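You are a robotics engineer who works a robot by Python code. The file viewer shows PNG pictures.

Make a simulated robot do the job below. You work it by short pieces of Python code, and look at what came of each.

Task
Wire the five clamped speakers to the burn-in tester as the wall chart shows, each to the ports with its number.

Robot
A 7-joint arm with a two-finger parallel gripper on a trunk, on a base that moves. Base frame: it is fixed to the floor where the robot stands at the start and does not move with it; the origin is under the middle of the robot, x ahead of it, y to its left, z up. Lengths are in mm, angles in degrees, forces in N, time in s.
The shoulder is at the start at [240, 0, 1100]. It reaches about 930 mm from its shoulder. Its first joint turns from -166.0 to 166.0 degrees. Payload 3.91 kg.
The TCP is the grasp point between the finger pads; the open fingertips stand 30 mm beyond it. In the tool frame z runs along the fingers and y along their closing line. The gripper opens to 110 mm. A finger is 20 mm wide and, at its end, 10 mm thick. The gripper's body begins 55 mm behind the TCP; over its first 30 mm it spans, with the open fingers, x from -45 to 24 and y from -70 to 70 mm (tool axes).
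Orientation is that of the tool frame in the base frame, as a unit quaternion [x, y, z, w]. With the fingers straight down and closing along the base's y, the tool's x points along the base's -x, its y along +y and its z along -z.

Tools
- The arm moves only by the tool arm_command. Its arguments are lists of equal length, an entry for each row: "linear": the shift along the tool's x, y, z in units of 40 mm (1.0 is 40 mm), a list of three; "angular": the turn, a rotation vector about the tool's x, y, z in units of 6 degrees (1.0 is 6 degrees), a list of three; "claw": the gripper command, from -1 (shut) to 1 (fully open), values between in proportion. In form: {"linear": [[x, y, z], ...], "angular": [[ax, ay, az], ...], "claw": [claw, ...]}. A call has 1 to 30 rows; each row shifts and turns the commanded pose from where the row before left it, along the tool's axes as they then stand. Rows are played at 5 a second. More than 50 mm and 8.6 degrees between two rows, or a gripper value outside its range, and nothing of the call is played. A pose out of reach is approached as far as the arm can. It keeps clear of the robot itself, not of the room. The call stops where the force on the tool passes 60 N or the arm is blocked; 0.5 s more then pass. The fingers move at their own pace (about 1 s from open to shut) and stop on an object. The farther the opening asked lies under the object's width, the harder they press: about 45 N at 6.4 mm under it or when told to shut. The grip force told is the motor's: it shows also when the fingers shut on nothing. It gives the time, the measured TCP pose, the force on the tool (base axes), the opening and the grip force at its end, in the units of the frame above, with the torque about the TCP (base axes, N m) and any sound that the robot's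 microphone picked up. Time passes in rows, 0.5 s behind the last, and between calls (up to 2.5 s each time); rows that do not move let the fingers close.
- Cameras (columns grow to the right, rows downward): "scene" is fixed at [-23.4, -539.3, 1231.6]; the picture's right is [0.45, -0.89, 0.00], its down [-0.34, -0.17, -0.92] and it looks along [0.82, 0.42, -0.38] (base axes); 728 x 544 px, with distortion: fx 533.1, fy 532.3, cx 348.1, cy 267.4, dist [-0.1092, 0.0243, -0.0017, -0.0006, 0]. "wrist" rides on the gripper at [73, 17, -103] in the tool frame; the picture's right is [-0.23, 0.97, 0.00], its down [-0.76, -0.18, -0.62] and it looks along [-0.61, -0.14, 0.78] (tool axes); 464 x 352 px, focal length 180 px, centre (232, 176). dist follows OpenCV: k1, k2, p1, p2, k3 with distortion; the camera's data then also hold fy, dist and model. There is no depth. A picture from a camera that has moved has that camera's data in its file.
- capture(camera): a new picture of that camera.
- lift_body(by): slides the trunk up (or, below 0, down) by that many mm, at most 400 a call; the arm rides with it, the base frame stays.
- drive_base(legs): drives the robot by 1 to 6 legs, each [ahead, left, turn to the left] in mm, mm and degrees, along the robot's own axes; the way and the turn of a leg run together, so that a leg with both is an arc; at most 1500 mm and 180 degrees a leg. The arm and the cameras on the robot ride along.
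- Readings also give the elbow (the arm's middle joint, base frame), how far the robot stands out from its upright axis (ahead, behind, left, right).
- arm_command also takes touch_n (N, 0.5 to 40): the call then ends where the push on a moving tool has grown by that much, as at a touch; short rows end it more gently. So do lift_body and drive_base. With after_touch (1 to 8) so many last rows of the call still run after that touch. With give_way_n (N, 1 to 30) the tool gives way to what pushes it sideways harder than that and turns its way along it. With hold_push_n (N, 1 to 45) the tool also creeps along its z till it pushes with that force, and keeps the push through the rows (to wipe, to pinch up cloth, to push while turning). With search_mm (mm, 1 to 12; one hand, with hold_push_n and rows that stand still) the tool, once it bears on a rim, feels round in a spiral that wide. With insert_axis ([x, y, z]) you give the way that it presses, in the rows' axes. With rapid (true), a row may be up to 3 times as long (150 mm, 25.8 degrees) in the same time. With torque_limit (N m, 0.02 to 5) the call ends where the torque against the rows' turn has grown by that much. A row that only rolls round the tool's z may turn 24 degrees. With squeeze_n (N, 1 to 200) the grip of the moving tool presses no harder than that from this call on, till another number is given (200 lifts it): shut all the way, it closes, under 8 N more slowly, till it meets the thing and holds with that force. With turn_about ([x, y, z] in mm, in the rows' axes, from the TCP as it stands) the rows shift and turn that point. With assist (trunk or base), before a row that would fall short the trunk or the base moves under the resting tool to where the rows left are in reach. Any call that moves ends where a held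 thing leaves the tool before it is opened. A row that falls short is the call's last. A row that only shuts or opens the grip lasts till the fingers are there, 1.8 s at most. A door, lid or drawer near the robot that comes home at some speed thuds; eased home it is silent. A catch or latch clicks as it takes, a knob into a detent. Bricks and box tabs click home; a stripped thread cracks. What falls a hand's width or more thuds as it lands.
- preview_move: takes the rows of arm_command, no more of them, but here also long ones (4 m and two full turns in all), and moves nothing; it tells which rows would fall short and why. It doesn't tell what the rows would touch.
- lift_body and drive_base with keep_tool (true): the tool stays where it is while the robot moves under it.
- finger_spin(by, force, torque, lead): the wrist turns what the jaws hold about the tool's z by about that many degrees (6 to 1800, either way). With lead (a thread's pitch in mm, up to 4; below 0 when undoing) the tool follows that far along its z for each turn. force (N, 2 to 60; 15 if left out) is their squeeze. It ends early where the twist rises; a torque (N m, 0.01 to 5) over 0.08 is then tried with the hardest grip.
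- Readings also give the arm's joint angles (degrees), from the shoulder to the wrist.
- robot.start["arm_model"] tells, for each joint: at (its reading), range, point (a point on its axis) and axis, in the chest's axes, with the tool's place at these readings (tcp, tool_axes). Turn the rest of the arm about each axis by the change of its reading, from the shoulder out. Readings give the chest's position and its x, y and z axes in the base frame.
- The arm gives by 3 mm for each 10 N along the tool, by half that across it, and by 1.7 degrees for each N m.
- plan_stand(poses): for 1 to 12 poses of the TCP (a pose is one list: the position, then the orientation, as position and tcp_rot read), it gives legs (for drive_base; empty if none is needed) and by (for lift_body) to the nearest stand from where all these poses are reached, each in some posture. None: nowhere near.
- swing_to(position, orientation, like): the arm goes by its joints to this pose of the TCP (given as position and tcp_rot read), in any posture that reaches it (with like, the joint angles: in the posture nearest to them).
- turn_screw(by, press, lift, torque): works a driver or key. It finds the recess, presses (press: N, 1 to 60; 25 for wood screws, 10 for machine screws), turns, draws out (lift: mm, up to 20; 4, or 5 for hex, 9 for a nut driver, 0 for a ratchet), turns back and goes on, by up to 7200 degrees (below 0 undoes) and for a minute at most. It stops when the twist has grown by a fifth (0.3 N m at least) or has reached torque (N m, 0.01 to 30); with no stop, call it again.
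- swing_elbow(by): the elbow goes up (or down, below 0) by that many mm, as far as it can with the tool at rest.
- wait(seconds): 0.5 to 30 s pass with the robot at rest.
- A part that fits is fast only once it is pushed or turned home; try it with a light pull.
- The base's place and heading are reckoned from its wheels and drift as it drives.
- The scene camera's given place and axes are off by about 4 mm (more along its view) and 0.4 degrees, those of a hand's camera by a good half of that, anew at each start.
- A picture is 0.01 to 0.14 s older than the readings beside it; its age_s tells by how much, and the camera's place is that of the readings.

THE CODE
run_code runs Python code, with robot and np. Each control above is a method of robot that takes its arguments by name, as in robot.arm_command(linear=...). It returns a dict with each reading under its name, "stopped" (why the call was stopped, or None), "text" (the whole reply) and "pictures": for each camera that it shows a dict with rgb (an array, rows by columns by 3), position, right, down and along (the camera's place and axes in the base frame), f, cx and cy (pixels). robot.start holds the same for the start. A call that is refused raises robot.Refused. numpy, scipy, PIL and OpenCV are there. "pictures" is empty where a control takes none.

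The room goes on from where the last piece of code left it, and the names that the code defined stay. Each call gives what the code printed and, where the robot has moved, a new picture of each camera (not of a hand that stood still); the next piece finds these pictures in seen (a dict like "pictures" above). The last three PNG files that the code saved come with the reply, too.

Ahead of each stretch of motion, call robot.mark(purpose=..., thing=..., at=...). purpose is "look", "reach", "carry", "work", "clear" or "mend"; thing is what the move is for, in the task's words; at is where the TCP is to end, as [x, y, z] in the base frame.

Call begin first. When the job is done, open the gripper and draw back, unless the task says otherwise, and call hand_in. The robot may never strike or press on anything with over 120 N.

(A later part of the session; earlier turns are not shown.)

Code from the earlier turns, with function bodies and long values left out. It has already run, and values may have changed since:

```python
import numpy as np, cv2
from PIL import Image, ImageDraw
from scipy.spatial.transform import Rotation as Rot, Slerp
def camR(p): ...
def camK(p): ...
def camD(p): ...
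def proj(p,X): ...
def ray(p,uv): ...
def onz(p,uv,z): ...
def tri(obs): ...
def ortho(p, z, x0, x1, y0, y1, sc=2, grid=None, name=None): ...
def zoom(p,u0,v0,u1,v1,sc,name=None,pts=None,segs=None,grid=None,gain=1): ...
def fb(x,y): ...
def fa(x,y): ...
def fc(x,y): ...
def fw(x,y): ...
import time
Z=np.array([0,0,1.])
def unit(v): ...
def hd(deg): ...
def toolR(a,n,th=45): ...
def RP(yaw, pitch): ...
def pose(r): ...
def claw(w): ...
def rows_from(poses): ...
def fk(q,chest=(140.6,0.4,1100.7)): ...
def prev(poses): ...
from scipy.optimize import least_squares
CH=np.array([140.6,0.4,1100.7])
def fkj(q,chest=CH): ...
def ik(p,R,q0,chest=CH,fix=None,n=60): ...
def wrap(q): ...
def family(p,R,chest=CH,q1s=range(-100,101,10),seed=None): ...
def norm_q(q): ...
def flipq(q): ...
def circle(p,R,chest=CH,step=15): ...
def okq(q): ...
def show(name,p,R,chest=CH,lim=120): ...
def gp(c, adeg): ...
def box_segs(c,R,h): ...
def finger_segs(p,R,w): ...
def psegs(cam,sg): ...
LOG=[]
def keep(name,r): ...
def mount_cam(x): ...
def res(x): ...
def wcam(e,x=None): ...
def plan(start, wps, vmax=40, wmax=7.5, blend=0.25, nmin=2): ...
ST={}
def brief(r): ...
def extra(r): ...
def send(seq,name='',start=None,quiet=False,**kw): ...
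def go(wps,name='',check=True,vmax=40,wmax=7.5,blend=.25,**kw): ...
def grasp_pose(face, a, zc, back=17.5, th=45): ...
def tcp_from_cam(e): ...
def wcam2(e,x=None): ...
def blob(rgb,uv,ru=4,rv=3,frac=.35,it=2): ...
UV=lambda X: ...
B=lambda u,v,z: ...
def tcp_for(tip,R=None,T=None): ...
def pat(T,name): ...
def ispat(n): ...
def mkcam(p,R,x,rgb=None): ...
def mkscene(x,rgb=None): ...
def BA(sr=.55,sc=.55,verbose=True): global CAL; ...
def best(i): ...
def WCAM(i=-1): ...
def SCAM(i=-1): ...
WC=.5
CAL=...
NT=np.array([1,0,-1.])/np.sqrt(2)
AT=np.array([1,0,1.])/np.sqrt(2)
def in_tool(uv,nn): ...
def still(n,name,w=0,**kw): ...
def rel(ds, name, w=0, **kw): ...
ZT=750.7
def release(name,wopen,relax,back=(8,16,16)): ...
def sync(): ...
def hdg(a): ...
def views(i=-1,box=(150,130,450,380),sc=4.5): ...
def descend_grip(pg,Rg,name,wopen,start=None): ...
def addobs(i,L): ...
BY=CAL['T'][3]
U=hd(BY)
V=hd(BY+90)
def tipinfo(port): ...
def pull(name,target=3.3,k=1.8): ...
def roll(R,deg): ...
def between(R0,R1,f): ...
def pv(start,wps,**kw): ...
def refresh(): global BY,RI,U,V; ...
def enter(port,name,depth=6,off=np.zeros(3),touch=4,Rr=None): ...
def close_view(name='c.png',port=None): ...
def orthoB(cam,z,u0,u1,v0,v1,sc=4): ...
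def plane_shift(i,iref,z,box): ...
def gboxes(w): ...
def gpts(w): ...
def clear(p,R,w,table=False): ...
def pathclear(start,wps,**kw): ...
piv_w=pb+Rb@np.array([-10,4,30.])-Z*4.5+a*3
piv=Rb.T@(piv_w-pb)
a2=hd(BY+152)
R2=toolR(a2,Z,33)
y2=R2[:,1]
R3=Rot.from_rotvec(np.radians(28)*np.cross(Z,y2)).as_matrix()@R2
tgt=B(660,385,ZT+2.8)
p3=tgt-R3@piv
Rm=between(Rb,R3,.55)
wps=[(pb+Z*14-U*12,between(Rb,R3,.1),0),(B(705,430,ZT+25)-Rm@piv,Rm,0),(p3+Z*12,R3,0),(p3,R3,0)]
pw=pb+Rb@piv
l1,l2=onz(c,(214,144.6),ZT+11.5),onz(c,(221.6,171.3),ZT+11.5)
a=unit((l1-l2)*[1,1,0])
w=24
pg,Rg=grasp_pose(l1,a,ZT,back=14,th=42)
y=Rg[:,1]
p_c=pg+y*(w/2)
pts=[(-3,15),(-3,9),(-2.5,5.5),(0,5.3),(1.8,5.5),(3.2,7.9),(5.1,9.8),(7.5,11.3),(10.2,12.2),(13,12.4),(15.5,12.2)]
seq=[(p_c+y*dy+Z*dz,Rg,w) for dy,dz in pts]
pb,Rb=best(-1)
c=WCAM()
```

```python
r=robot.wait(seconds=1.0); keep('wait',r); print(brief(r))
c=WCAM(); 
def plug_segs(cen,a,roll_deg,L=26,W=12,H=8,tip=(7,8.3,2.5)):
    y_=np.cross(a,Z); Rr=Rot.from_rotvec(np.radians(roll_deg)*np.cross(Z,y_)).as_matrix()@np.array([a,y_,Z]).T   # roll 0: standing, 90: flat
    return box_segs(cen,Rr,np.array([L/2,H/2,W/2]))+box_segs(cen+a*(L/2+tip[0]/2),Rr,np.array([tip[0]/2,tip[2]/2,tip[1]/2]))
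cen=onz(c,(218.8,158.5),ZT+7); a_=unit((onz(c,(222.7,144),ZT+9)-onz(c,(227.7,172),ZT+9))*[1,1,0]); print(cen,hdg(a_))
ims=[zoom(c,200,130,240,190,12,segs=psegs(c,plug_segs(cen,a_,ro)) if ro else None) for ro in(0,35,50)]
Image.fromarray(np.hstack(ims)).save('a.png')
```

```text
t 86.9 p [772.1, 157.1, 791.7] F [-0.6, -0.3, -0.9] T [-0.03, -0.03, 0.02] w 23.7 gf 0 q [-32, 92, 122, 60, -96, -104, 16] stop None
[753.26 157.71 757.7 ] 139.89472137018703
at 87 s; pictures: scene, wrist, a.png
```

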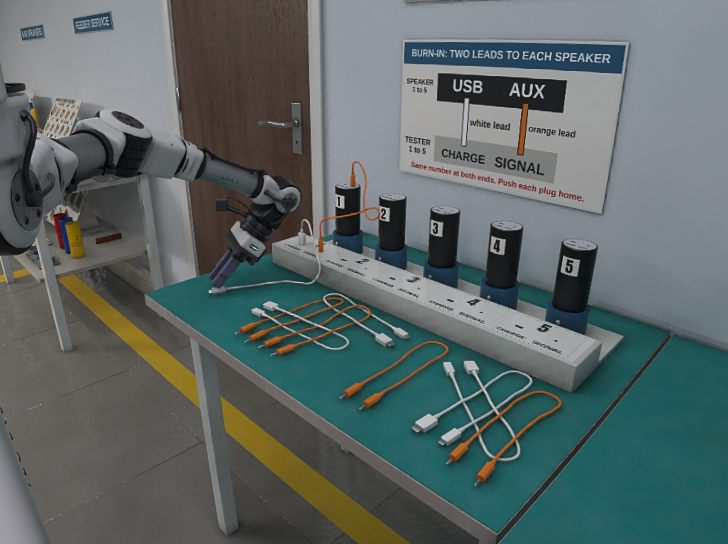

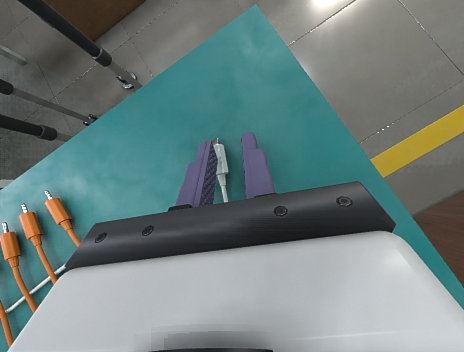

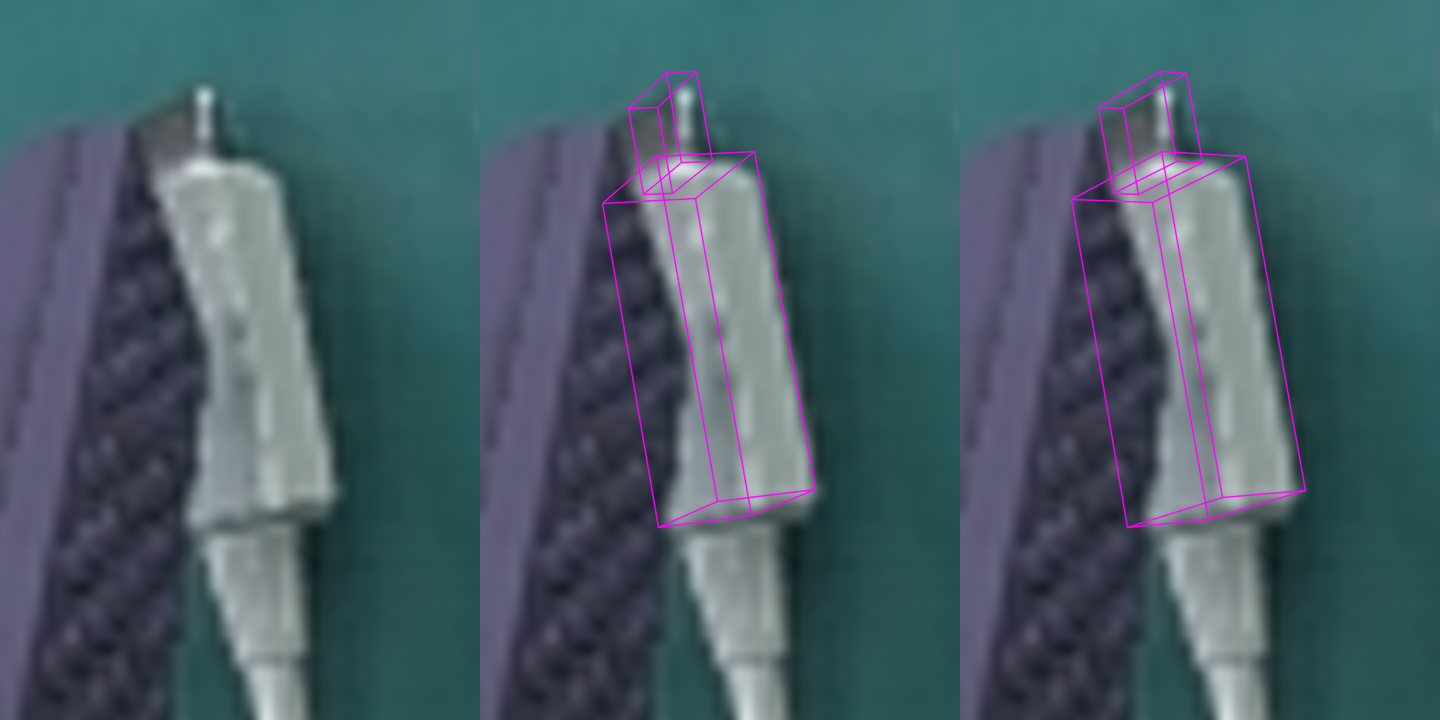

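```python
pb,Rb=best(-1)
arc=np.cumsum([(.4,-1.6),(1.6,-1.3),(1.8,-1.3),(1.4,-1.2),(.3,-.4)],0)
seq=[(pb+y*dy+Z*dz,Rb,w) for dy,dz in arc]
r=send(seq,'pressflat',start=(pb,Rb,w))
pb,Rb=best(-1); print((pb-p_c)@y,(pb-p_c)[2])
c=WCAM(); zoom(c,185,100,285,200,10,'c.png',grid=5); zoom(LOG[-1]['s'],190,225,340,315,9,'a.png',grid=10);
```

```text
pressflat 5 rows t 88.1 p [775.3, 161.9, 786.8] F [-2.5, -1.2, 3.8] T [-0.04, 0.17, 0.04] w 23.5 gf 1 q [-32, 91, 122, 58, -96, -104, 17] stop None | joints allow a turn about the tool's z of: [150.0, -190.0]
    err [-0.21  0.17  0.25] [-0.06  0.12 -0.  ]
20.45370463931338 7.437561896577449
at 88 s; pictures: scene, wrist, c.png, a.png
```

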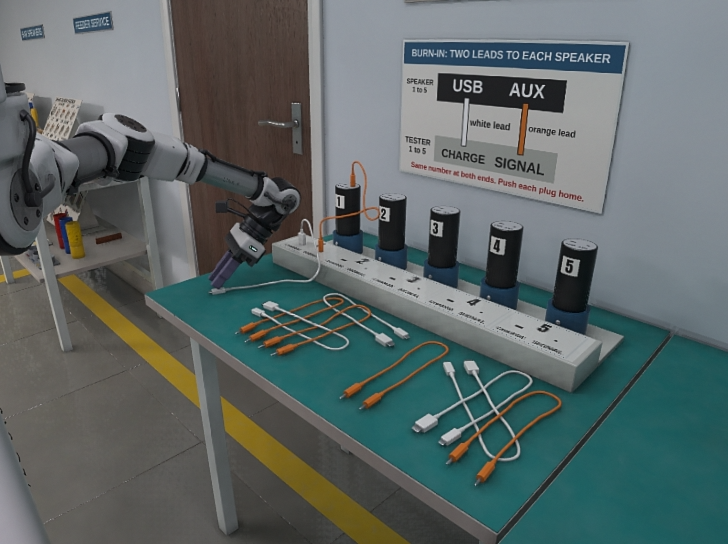

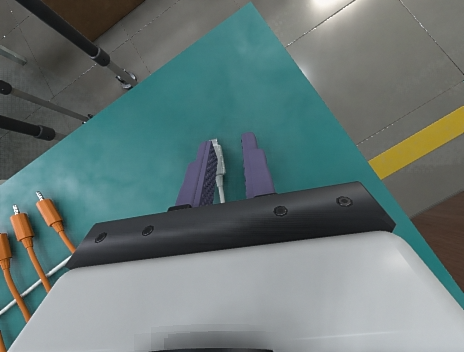

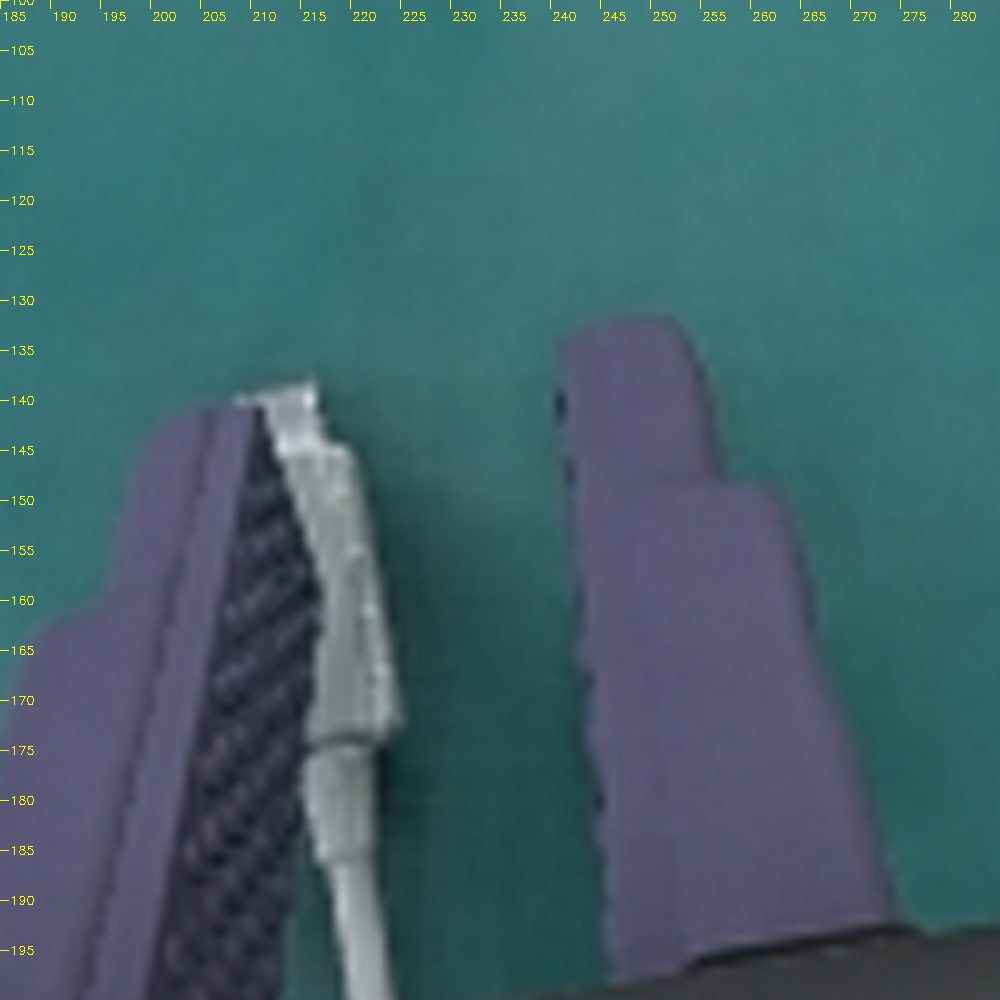

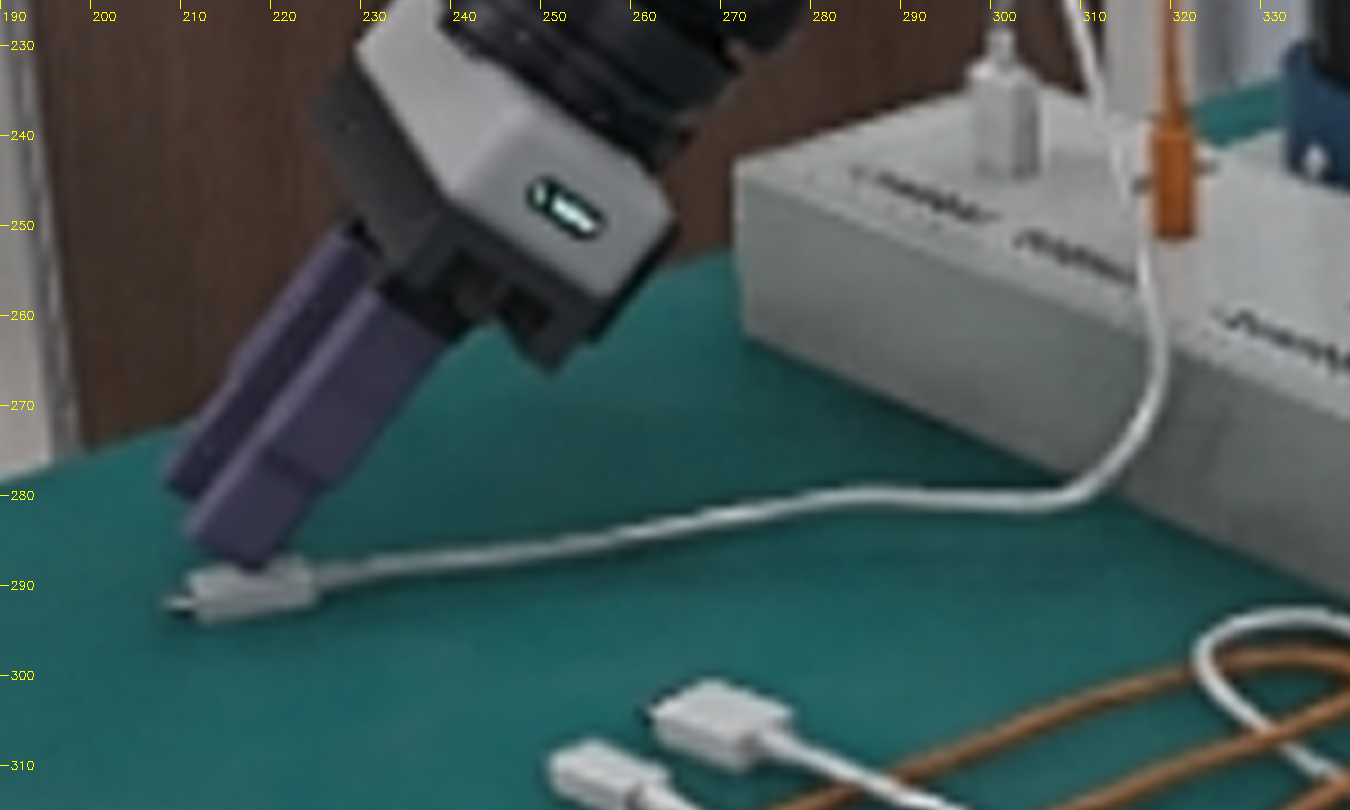

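```python
r=rel([Rb.T@(Z*2.5-y*.8),Rb.T@(Z*1.7-y*.7),AT*0,AT*0],'easeoff',w=24)
pb,Rb=best(-1); print((pb-p_c)@y,(pb-p_c)[2])
c=WCAM(); zoom(c,185,100,285,200,10,'c.png',grid=5); zoom(LOG[-1]['s'],190,255,260,315,14,'a.png',grid=10);
```

```text
easeoff t 89.0 p [775.3, 161.7, 790.1] F [0.0, -0.2, -0.2] T [-0.02, 0.01, 0.07] w 23.6 gf 0 q [-32, 91, 122, 59, -96, -104, 17] stop None | mean force: [-0.41, -0.01, 0.45] | joints allow a turn about the tool's z of: [150.0, -190.0]
20.045502323989947 10.377292412900033
at 89 s; pictures: scene, wrist, c.png, a.png
```

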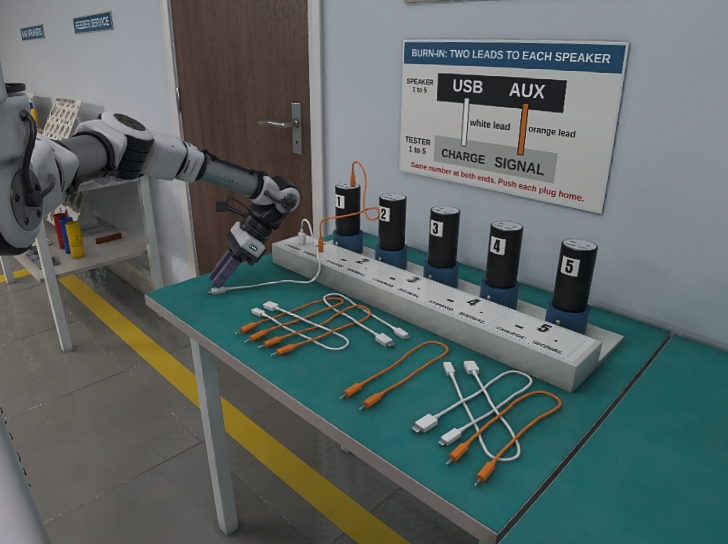

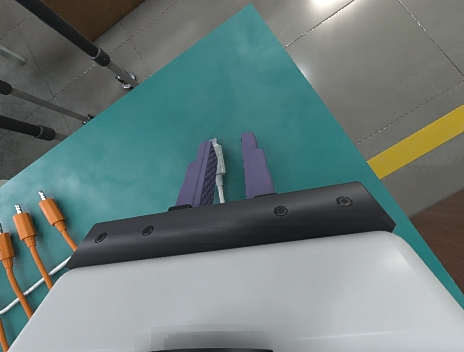

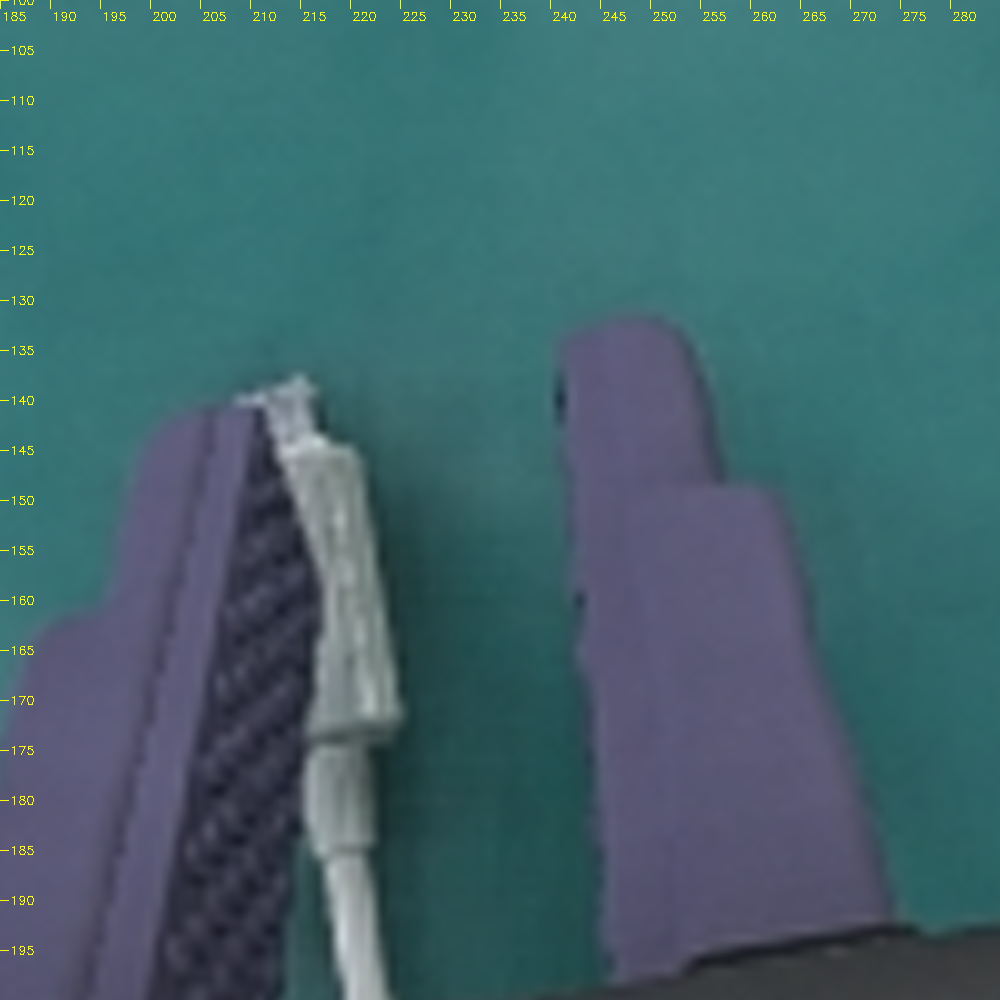

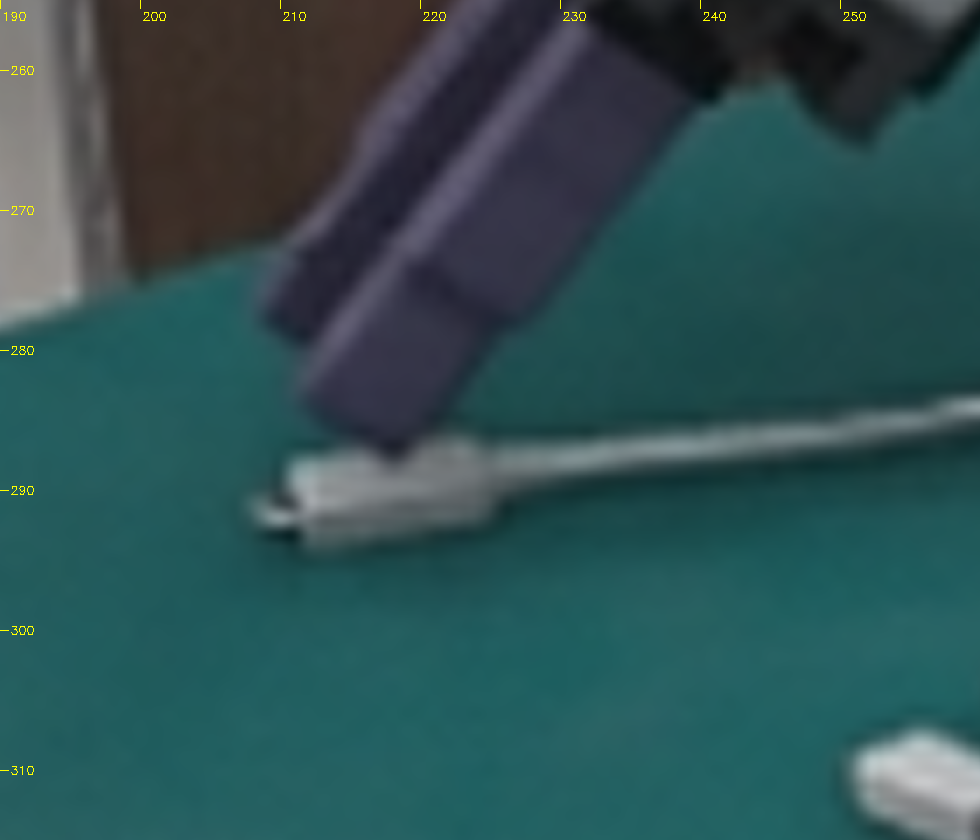

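```python
def ikswivel(p,R,chest,sw):
    # arm posture with the elbow at swivel angle sw (0 up, 90 left); returns the flipped-wrist joints
    sh=chest+np.array([100,0,0.]); wr=p-R[:,2]*205; d=np.linalg.norm(wr-sh)
    if d>728: return None,d
    ax=unit(wr-sh); up=unit(Z-ax*ax[2]); lf=np.cross(up,ax); dr=up*np.cos(np.radians(sw))+lf*np.sin(np.radians(sw)); nr=np.cross(ax,dr)
    def f(q):
        pc,Rc,P,J=fkj(q,chest); return np.r_[pc-p,200*Rot.from_matrix(Rc@R.T).as_rotvec(),(P[3]-sh)@nr]
    q=np.array([-hdg(ax)-np.sign(sw)*30,95,np.sign(sw)*118,70,-100,-60,0.]); 
    for seed in ([-100,-60,0],[-60,-80,90],[-150,-80,-90],[100,-60,0]):
        q[4:]=seed; o=least_squares(f,q,method='lm',max_nfev=400)
        qq=wrap(o.x)
        if o.cost<1 and qq[3]>0 and (fkj(qq,chest)[2][3]-sh)@dr>0: return flipq(norm_q(qq)),d
    return None,d
TW=np.array([11.7,0,46.])
def insP(n,side,th=45):
    nn={'f':-U,'l':V,'r':-V}[side]; R=toolR(-Z,nn,th); return pat(CAL['T'],n)-Z*7-R@(toolR(-Z,nn,45).T@R).T@TW*0-(-Z*41+nn*-24.3),R
K={}
for k in (1,2,3,4,5):
    K['UC%dl'%k]=insP('UC%d'%k,'l')
    if k>1: K['UC%dr'%k]=insP('UC%d'%k,'r')
for n in('CH2','SG5','AX2','AX5'): K[n]=insP(n,'f')
K.update({'O2':gp((640,10),168),'O3':gp((615,-92),160),'O4':gp((558,-282),168),'O5':gp((487,-467),170),'W2A':gp((742,25),80),'W3A':gp((720,-228),-115),'W4A':gp((703,-383),30),'W5A':gp((542,-370),160)})
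t=time.time()
for su,sv in((150,200),(170,130),(150,0)):
    ch=CH+U*su+V*sv; print('stand',su,sv)
    for k,(p,R) in K.items():
        out=[]
        for sw in(45,65,90):
            q,d=ikswivel(p,R,ch,sw); out.append('   none   ' if q is None else '%s %4d %4d %4d'%('ok' if okq(q) else '--',q[4],q[5],q[6]))
        print('  %5s %3d'%(k,d),' | '.join(out))
print(time.time()-t)
```

```text
stand 150 200
   UC1l 691 -- -177  -82  105 | ok -158  -84   97 | ok -135  -89   89
   UC2l 651 -- -179  -66   97 | ok -158  -68   86 | ok -133  -75   74
   UC2r 674 ok  -97 -101 -130 | ok  -79 -110 -130 | --  -54 -120 -125
   UC3l 639 -- -179  -55   88 | ok -156  -57   75 | ok -129  -66   63
   UC3r 731    none    |    none    |    none   
   UC4l 658 -- -178  -50   79 | ok -153  -52   67 | ok -125  -60   55
   UC4r 809    none    |    none    |    none   
   UC5l 705 -- -176  -54   70 | ok -153  -55   63 | ok -125  -61   56
   UC5r 901    none    |    none    |    none   
    CH2 370 ok  -26  -51 -123 | ok  -28  -59 -103 | ok  -27  -70  -81
    SG5 631 ok  -71  -63 -112 | ok  -57  -73 -106 | ok  -38  -84  -97
    AX2 475 --  -61  -41  -95 | ok  -57  -55  -83 | ok  -48  -71  -70
    AX5 681 ok  -84  -60  -84 | ok  -67  -68  -82 | ok  -46  -77  -76
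     O2 420 ok -141  -60  -47 | ok -126  -73  -60 | ok -112  -91  -71
     O3 460 ok -149  -60  -48 | ok -132  -71  -62 | ok -116  -88  -74
     O4 555 -- -165  -59  -56 | ok -145  -65  -71 | ok -123  -78  -84
     O5 687 -- -174  -74  -62 | ok -153  -76  -70 | ok -129  -82  -78
    W2A 418 ok  -99  -84  -11 | ok  -89 -101  -12 | --  -75 -122   -9
    W3A 441 ok  161  -11  -62 | ok -122  -17 -129 | ok  -95  -38 -144
    W4A 638 ok  -93  -89   32 | ok  -76 -100   33 | ok  -54 -113   39
    W5A 639 -- -167  -73  -54 | ok -148  -77  -64 | ok -125  -87  -74
stand 170 130
   UC1l 702 -- -176  -90  109 | ok -157  -91  103 | ok -134  -96   96
   UC2l 648 -- -178  -70  101 | ok -158  -72   90 | ok -134  -79   79
   UC2r 636 ok  -95  -97 -133 | ok  -79 -108 -133 | --  -55 -121 -127
   UC3l 621 -- -179  -57   93 | ok -156  -59   79 | ok -130  -68   66
   UC3r 682 ok  -99 -104 -133 | ok  -81 -113 -133 | --  -57 -122 -129
   UC4l 625 -- -179  -48   83 | ok -153  -51   69 | ok -125  -60   55
   UC4r 751    none    |    none    |    none   
   UC5l 659 -- -177  -46   74 | ok -151  -48   61 | ok -122  -57   49
   UC5r 838    none    |    none    |    none   
    CH2 352 ok  -18  -46 -120 | ok  -25  -53  -97 | ok  -28  -63  -73
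    SG5 564 ok  -65  -65 -122 | ok  -53  -77 -114 | ok  -36  -89 -102
    AX2 450 --  -57  -36  -93 | ok  -56  -50  -80 | ok  -50  -67  -65
    AX5 617 ok  -77  -59  -96 | ok  -63  -71  -91 | ok  -45  -83  -82
     O2 401 ok -134  -63  -44 | ok -121  -77  -56 | ok -108  -97  -65
     O3 421 ok -142  -60  -47 | ok -126  -72  -61 | ok -112  -91  -71
     O4 498 ok -161  -54  -56 | ok -140  -61  -72 | ok -120  -76  -85
     O5 621 -- -172  -62  -62 | ok -150  -65  -74 | ok -126  -75  -86
    W2A 377 ok  -90  -84  -11 | ok  -81 -101   -9 | --  -68 -123   -3
    W3A 412 --  169  -13  -62 | ok -125  -20 -119 | ok  -98  -41 -135
    W4A 570 ok  -91  -87   22 | ok  -76 -101   23 | --  -55 -117   31
    W5A 577 -- -164  -65  -54 | ok -144  -71  -67 | ok -123  -83  -79
stand 150 0
   UC1l 789    none    |    none    |    none   
   UC2l 716 -- -177  -95  108 | ok -158  -96  104 | ok -134  -99   99
   UC2r 639 ok  -90  -91 -124 | ok  -73 -101 -122 | ok  -50 -114 -116
   UC3l 664 -- -178  -72  100 | ok -158  -74   90 | ok -134  -81   80
   UC3r 658 ok  -95  -98 -130 | ok  -78 -108 -129 | --  -54 -119 -124
   UC4l 640 -- -179  -59   92 | ok -157  -61   80 | ok -131  -69   68
   UC4r 704 ok  -98 -105 -127 | ok  -79 -112 -127 | --  -54 -119 -123
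   UC5l 646 -- -179  -51   83 | ok -154  -54   70 | ok -127  -62   58
   UC5r 773    none    |    none    |    none   
    CH2 407 ok  -15  -27 -109 | ok  -32  -34  -78 | ok  -40  -48  -51
    SG5 483 ok  -54  -63 -127 | ok  -46  -75 -116 | ok  -33  -88 -100
    AX2 486 --  -66  -24  -73 | ok  -64  -38  -60 | ok  -58  -56  -47
    AX5 554 ok  -71  -54  -98 | ok  -60  -67  -92 | ok  -45  -81  -80
     O2 446 ok -126  -76  -31 | ok -115  -90  -39 | ok -102 -110  -46
     O3 428 ok -131  -70  -38 | ok -119  -84  -48 | ok -106 -104  -56
     O4 457 ok -151  -57  -51 | ok -133  -67  -66 | ok -116  -85  -78
     O5 544 -- -166  -56  -57 | ok -144  -62  -73 | ok -122  -75  -86
    W2A 381 ok  -75  -84    3 | ok  -65 -101    9 | --  -50 -120   22
    W3A 439 -- -173  -29  -66 | ok -138  -36  -94 | ok -112  -53 -112
    W4A 483 ok  -81  -84   17 | ok  -69 -100   21 | --  -51 -117   31
    W5A 515 ok -156  -63  -49 | ok -138  -71  -63 | ok -119  -86  -76
11.244724750518799
at 89 s; pictures: none, as the robot has not moved
```

```python
pg,Rg=grasp_pose(l1+y*8.4,a,ZT,back=17.5,th=45)
robot.mark(purpose='reach',thing='white lead for speaker 1, small USB plug by its flat faces',at=pg.round(1).tolist())
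sync(); r=go([(pb+Z*7-y*4,Rb,24),(pg+Z*17,Rg,24)],'nearW1C2',vmax=12)
c=WCAM(); zoom(c,185,100,285,200,10,'c.png',grid=5);
```

```text
nearW1C2 5 rows t 90.3 p [761.9, 139.7, 795.9] F [0.7, -0.1, -0.7] T [0.04, 0.0, 0.03] w 23.6 gf 0 q [-31, 93, 123, 62, -98, -106, 13] stop None | joints allow a turn about the tool's z of: [150.0, -190.0]
    err [-1.77 -0.95 -0.08] [-0.06 -0.06 -0.1 ]
at 90 s; pictures: scene, wrist, c.png
```

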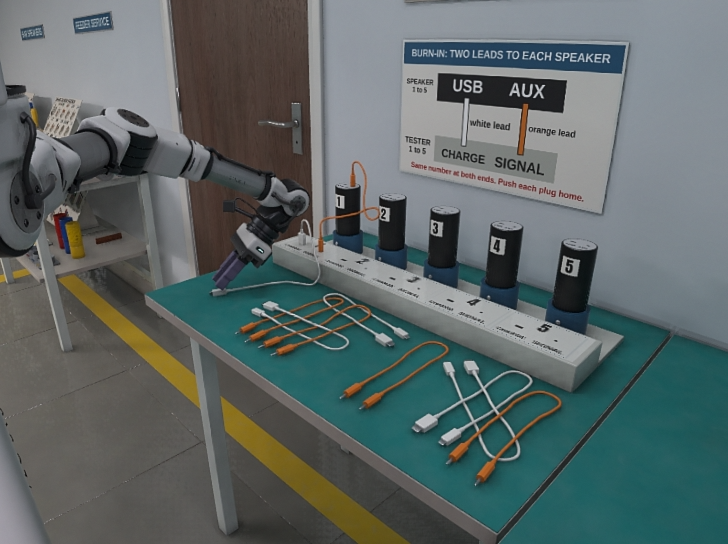

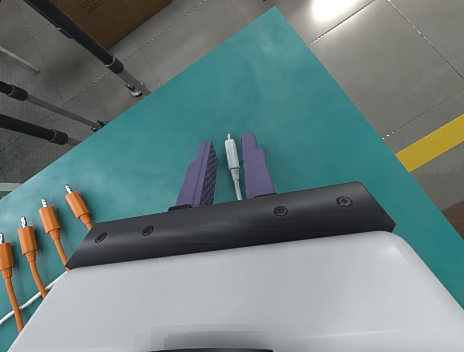

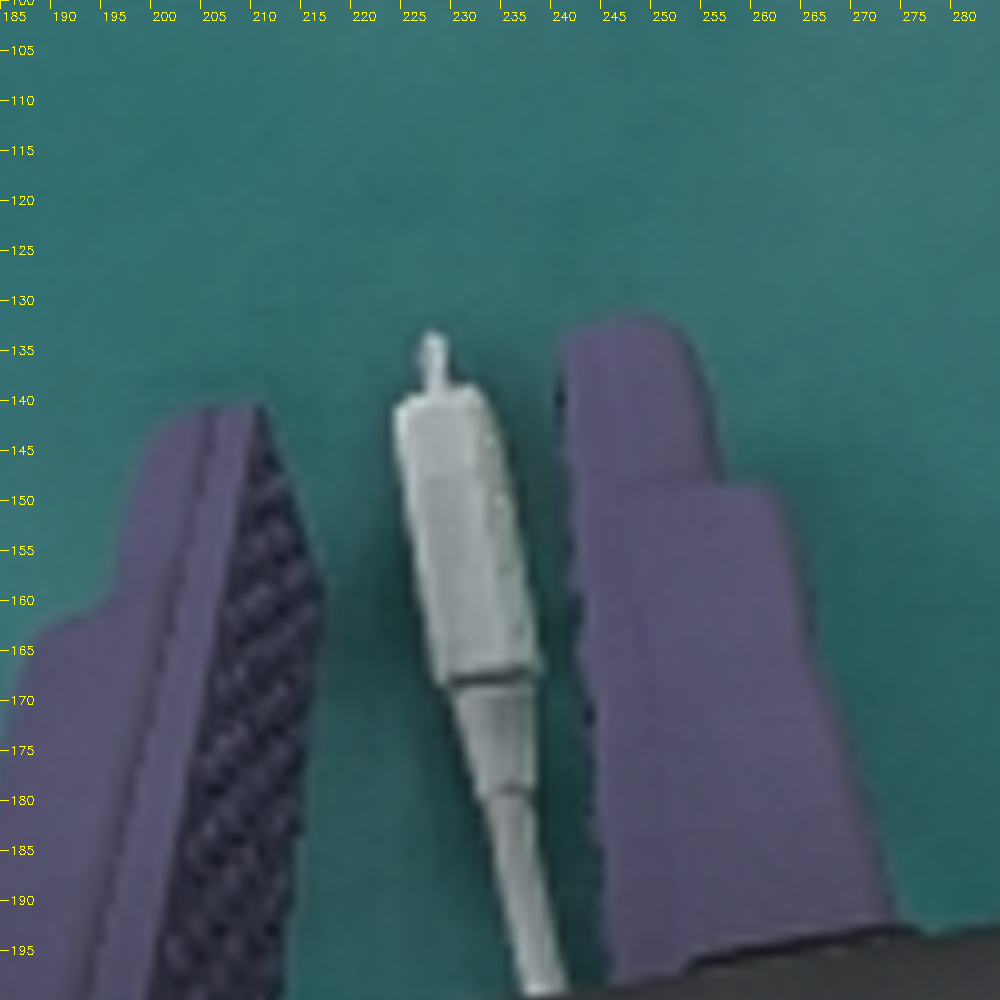

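```python
f_,b_=onz(c,(228.6,139.4),ZT+12),onz(c,(233.2,167.3),ZT+12); a=unit(f_-b_); print(f_,b_,hdg(a),np.linalg.norm(f_-b_))
pg,Rg=grasp_pose(f_,a,ZT+.6,back=17.7)
r=descend_grip(pg,Rg,'gripW1C',24)
c=WCAM(); zoom(c,200,110,260,180,14,'c.png',grid=5);
```

```text
[738.28 159.87 762.7 ] [758.17 142.69 762.7 ] 139.1894216978801 26.289611323812174
gripW1C 6 rows t 92.2 p [762.1, 138.6, 781.8] F [0.0, -0.2, -0.2] T [0.02, 0.01, -0.02] w 7.5 gf 45 q [-30, 91, 123, 61, -97, -106, 14] stop None | mean force: [-0.01, -0.63, 0.42] | joints allow a turn about the tool's z of: [150.0, -190.0]
    err [-0.28 -0.46  2.22] [-0.14 -0.08  0.2 ]
corner z 2.5181442896484896
at 92 s; pictures: scene, wrist, c.png
```

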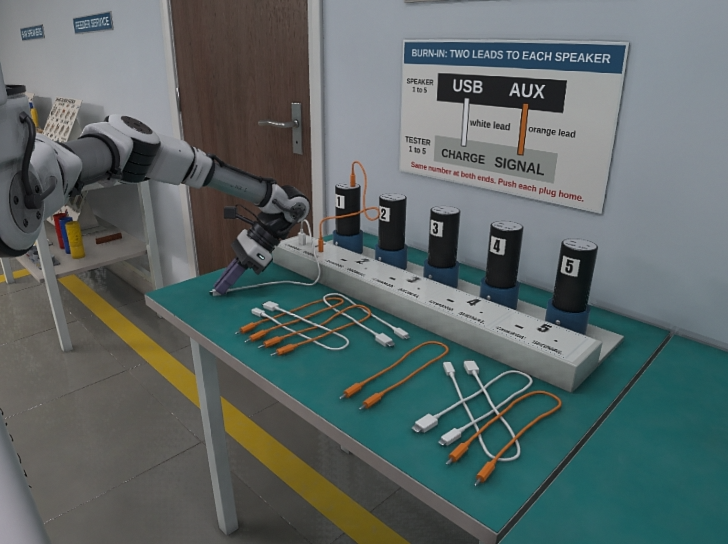

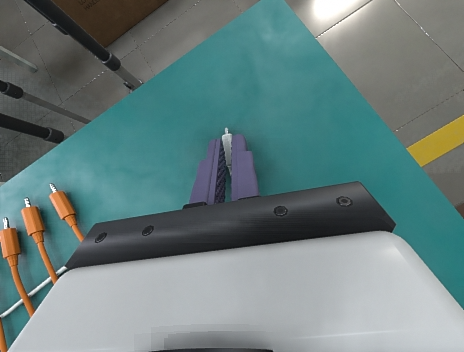

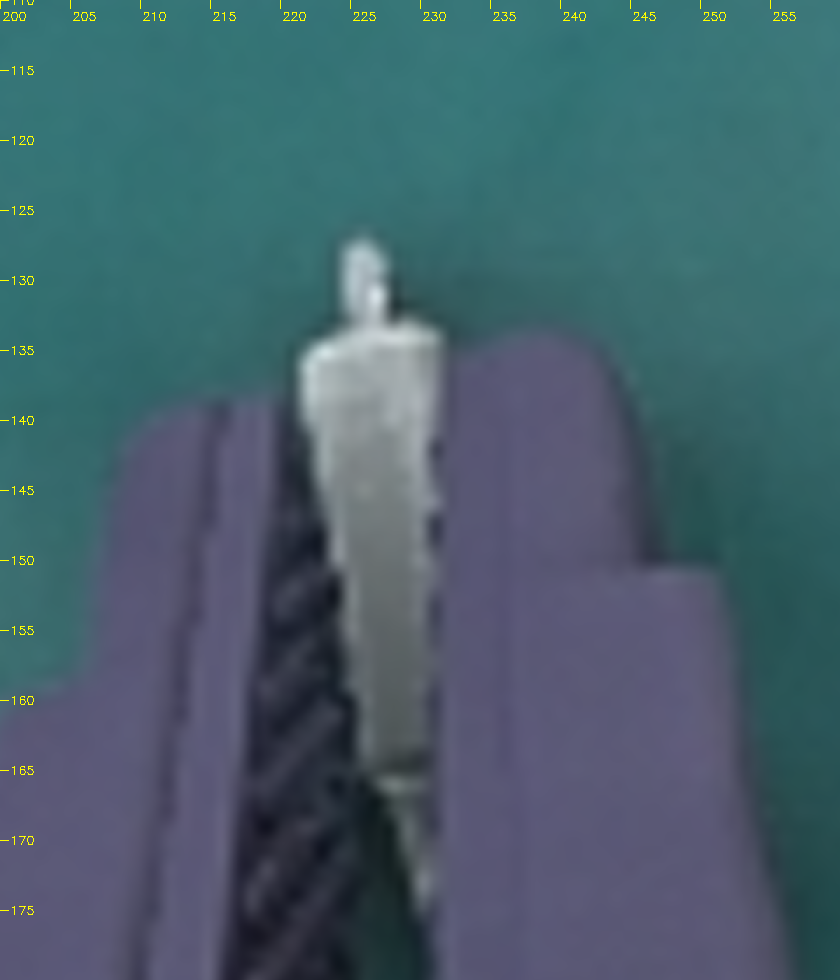

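```python
lib8=r'''
G=np.zeros(3); GFROM=10**9; LOC={}   # correction of the wheel reckoning (x,y,yaw) for readings from GFROM on
def raw_best(i):
    e=LOG[i]; p,R=pose(e['r']); p2,R2=tcp_from_cam(e); d=WC*(np.r_[p2-p,np.degrees(Rot.from_matrix(R2@R.T).as_rotvec())]-CAL['off'])
    return p+d[:3],Rot.from_rotvec(np.radians(d[3:])).as_matrix()@R
def applyG(p,R,g):
    Rz=Rot.from_rotvec([0,0,np.radians(g[2])]).as_matrix(); c0=np.array([900,-150,0.]); return Rz@(p-c0)+c0+[g[0],g[1],0],Rz@R
def best(i):
    i=i%len(LOG)
    if i in LOC: return LOC[i]
    if i in CAL['dv']:
        p,R=pose(LOG[i]['r']); d=CAL['dv'][i]; return p+d[:3],Rot.from_rotvec(np.radians(d[3:])).as_matrix()@R
    p,R=raw_best(i)
    return applyG(p,R,G) if i>=GFROM else (p,R)
def PT(n): return pat(CAL['T'],n) if ispat(n) else CAL['pts'][n]
VOBS={}
def localize(i,obs,sp=.5,sr=.09,spx=.25):
    i=i%len(LOG); LOC.pop(i,None); p,R=best(i); P=np.array([PT(n) for n,_ in obs]); uv=np.array([q for _,q in obs]); VOBS[i]=obs
    mk=lambda d:(p+d[:3],Rot.from_rotvec(np.radians(d[3:])).as_matrix()@R)
    f=lambda d:np.r_[((proj(mkcam(*mk(d),CAL['mx']),P)-uv)/spx).ravel(),d[:3]/sp,d[3:]/sr]
    o=least_squares(f,np.zeros(6),loss='soft_l1',f_scale=2); LOC[i]=mk(o.x)
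    print('   loc',UV(o.x[:3]),o.x[3:],' '.join('%s(%.1f,%.1f)'%(n,*q) for (n,_),q in zip(obs,o.fun[:-6].reshape(-1,2)*spx)))
def fitG():
    global G
    vs=[i for i in VOBS if i>=GFROM]; RB={i:raw_best(i) for i in vs}
    def f(x):
        out=[x[:2]/20,[x[2]/2]]
        for j,i in enumerate(vs):
            d=x[3+6*j:9+6*j]; p,R=applyG(*RB[i],x[:3]); cam=mkcam(p+d[:3],Rot.from_rotvec(np.radians(d[3:])).as_matrix()@R,CAL['mx'])
            out+=[((proj(cam,np.array([PT(n) for n,_ in VOBS[i]]))-np.array([q for _,q in VOBS[i]]))/.3).ravel(),d[:3]/.45,d[3:]/.09]
        return np.concatenate(out)
    o=least_squares(f,np.r_[G,np.zeros(6*len(vs))],loss='soft_l1',f_scale=2); G=o.x[:3]
    print('   G',G,'sd',np.sqrt(np.diag(np.linalg.inv(o.jac.T@o.jac)))[:3],'cost',round(o.cost,1),len(vs),'views')
def port_obs(i,names,seeds=None):
    # dark port marks near where they are expected (or near given seeds)
    c=WCAM(i); out=[]
    for k,n in enumerate(names):
        P=PT(n); hv,hu={'CH':(7,3),'UC':(5,2),'SG':(2.3,2.3),'AX':(2.3,2.3)}[n[:2]]
        q=proj(c,np.array([P+V*a*hv+U*b*hu for a in(-1,1) for b in(-1,1)])); ext=(q.max(0)-q.min(0))/2
        uv=proj(c,P) if seeds is None or seeds[k] is None else seeds[k]
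        out.append((n,blob(c['rgb'],uv,int(ext[0]+3),int(ext[1]+2.6),it=3)))
    return out
'''
open('lib8.py','w').write(lib8); exec(lib8)
zoom(LOG[-1]['w'],0,175,80,235,12,'a.png',grid=5,pts=[proj(WCAM(),CAL['pts'][n]) for n in('o2a','o2b','o3a')]);
pb,Rb=best(-1)
RL=toolR(-Z,V,45); Rmid=toolR(-Z,V,45); Rmid=between(Rb,RL,.5); print(Rmid[:,2],Rmid[:,0])
wps=[(pb+Z*45+U*5,between(Rb,RL,.12),0),(B(700,370,900),Rmid,0)]
print(pathclear((pb,Rb,8),wps),pv((pb,Rb,0),wps))
for k in (0,.5,1): print(clear(wps[-1][0]+(U*150+V*180)*k,Rmid,8))
print(U*150+V*180, LOG[-1]['r']['robot x, y, heading'], LOG[-1]['r']['stands out'])
```

```text
[-0.24 -0.07 -0.97] [-0.27  0.96 -0.  ]
(10, 0, (71.5, 'tester', np.str_('lug'))) (10, 'every row is in reach')
(151.3, 'tester', np.str_('tipR'))
(91.1, 'tester', np.str_('tipR'))
(112.6, 'tester', np.str_('tipL'))
[199.79 122.42   0.  ] [-0.4, -1.6, 0.1] [935.0, 340.0, 340.0, 340.0]
at 92 s; pictures: scene, wrist, a.png
```

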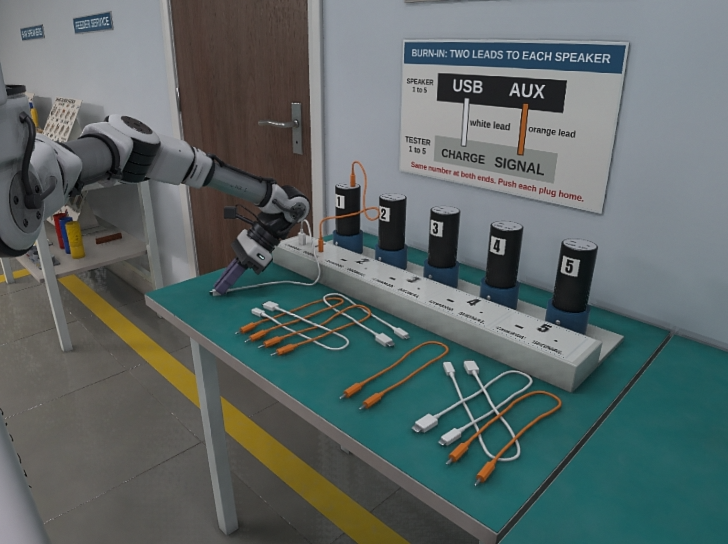

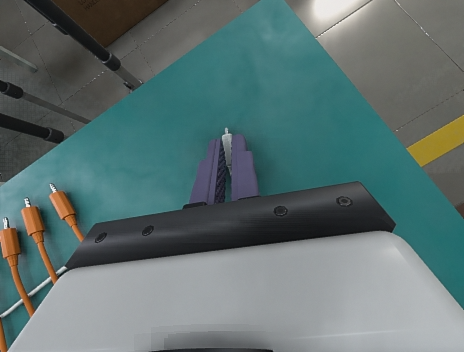

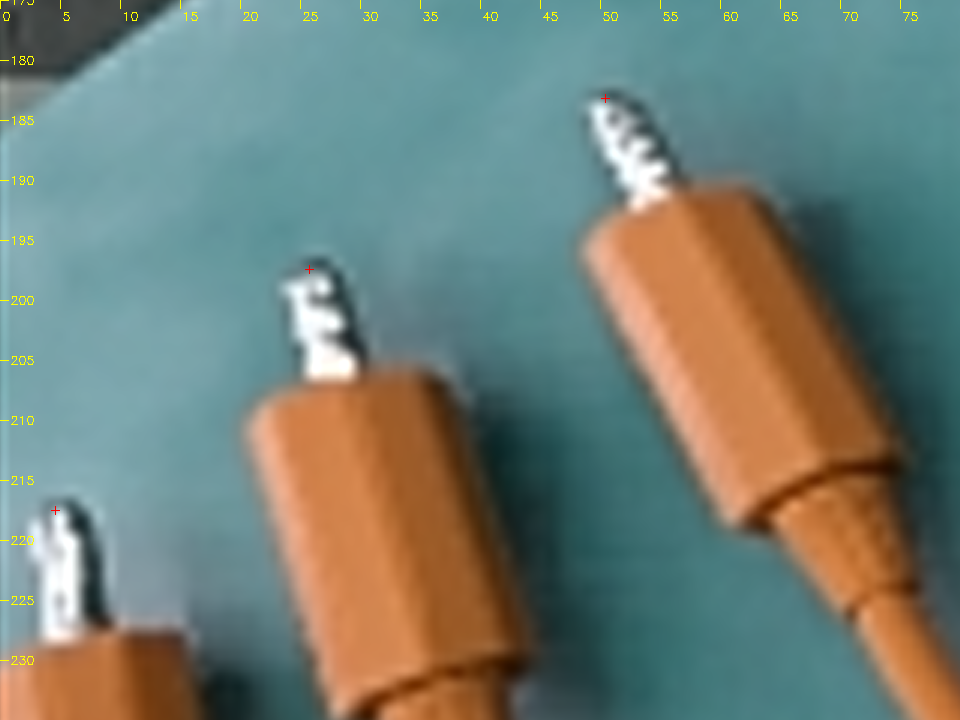

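```python
print('leg',UV(onz(SCAM(0),(228,532),0)))
TIP=in_tool((225.7,126.8),-20.5)-4.1*NT; print(TIP,TIP@AT)
port=pat(CAL['T'],'UC1')
robot.mark(purpose='carry',thing='white lead small plug to speaker 1 USB',at=tcp_for(port+Z*10,RL).round(1).tolist())
sync(); r=go([(pb+Z*45+U*5,between(Rb,RL,.12),0),(B(705,345,905),Rmid,0)],'liftW1C')
r=robot.drive_base(legs=[[200,122,0]]); GFROM=len(LOG); keep('drive',r); print(r['text']); ST['r']=r; ST['cur']=(*best(-1),0)
views()
```

```text
leg [637.79 450.12   0.  ]
[ 9.94  0.7  44.73] 38.66376682563451
liftW1C 10 rows t 94.6 p [779.6, 101.5, 903.7] F [-0.4, -0.7, 0.2] T [0.02, 0.0, -0.01] w 7.5 gf 45 q [-50, 97, 98, 80, -109, -94, 47] stop None | joints allow a turn about the tool's z of: [120.0, -230.0]
    err [ 1.21  0.7  -1.3 ] [ 0.07 -0.18 -0.21]
t: 96.7
position: [981.4, 226.0, 902.9]
tcp_rot: [0.602, 0.789, -0.101, -0.076]
contact_force: [-0.5, -0.2, 0.6]
ft_torque: [-0.03, -0.01, -0.02]
gripper_width: 7.5
gripper_force: 44.9
joint angles: [-50.1, 97.3, 98.5, 79.1, -108.7, -93.8, 47.2]
elbow: [696.8, 374.9, 1139.9]
trunk travel left (down, up): [-615.0, 68.0]
robot x, y, heading: [204.3, 122.5, 0.0]
stands out: [886.0, 340.0, 340.0, 340.0]
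chest position: [342.5, 121.1, 1099.7]
chest axes: [[1.0, 0.0037, -0.0004], [-0.0037, 1.0, -0.0001], [0.0004, 0.0001, 1.0]]
at 97 s; pictures: scene, wrist, a.png, b.png
```

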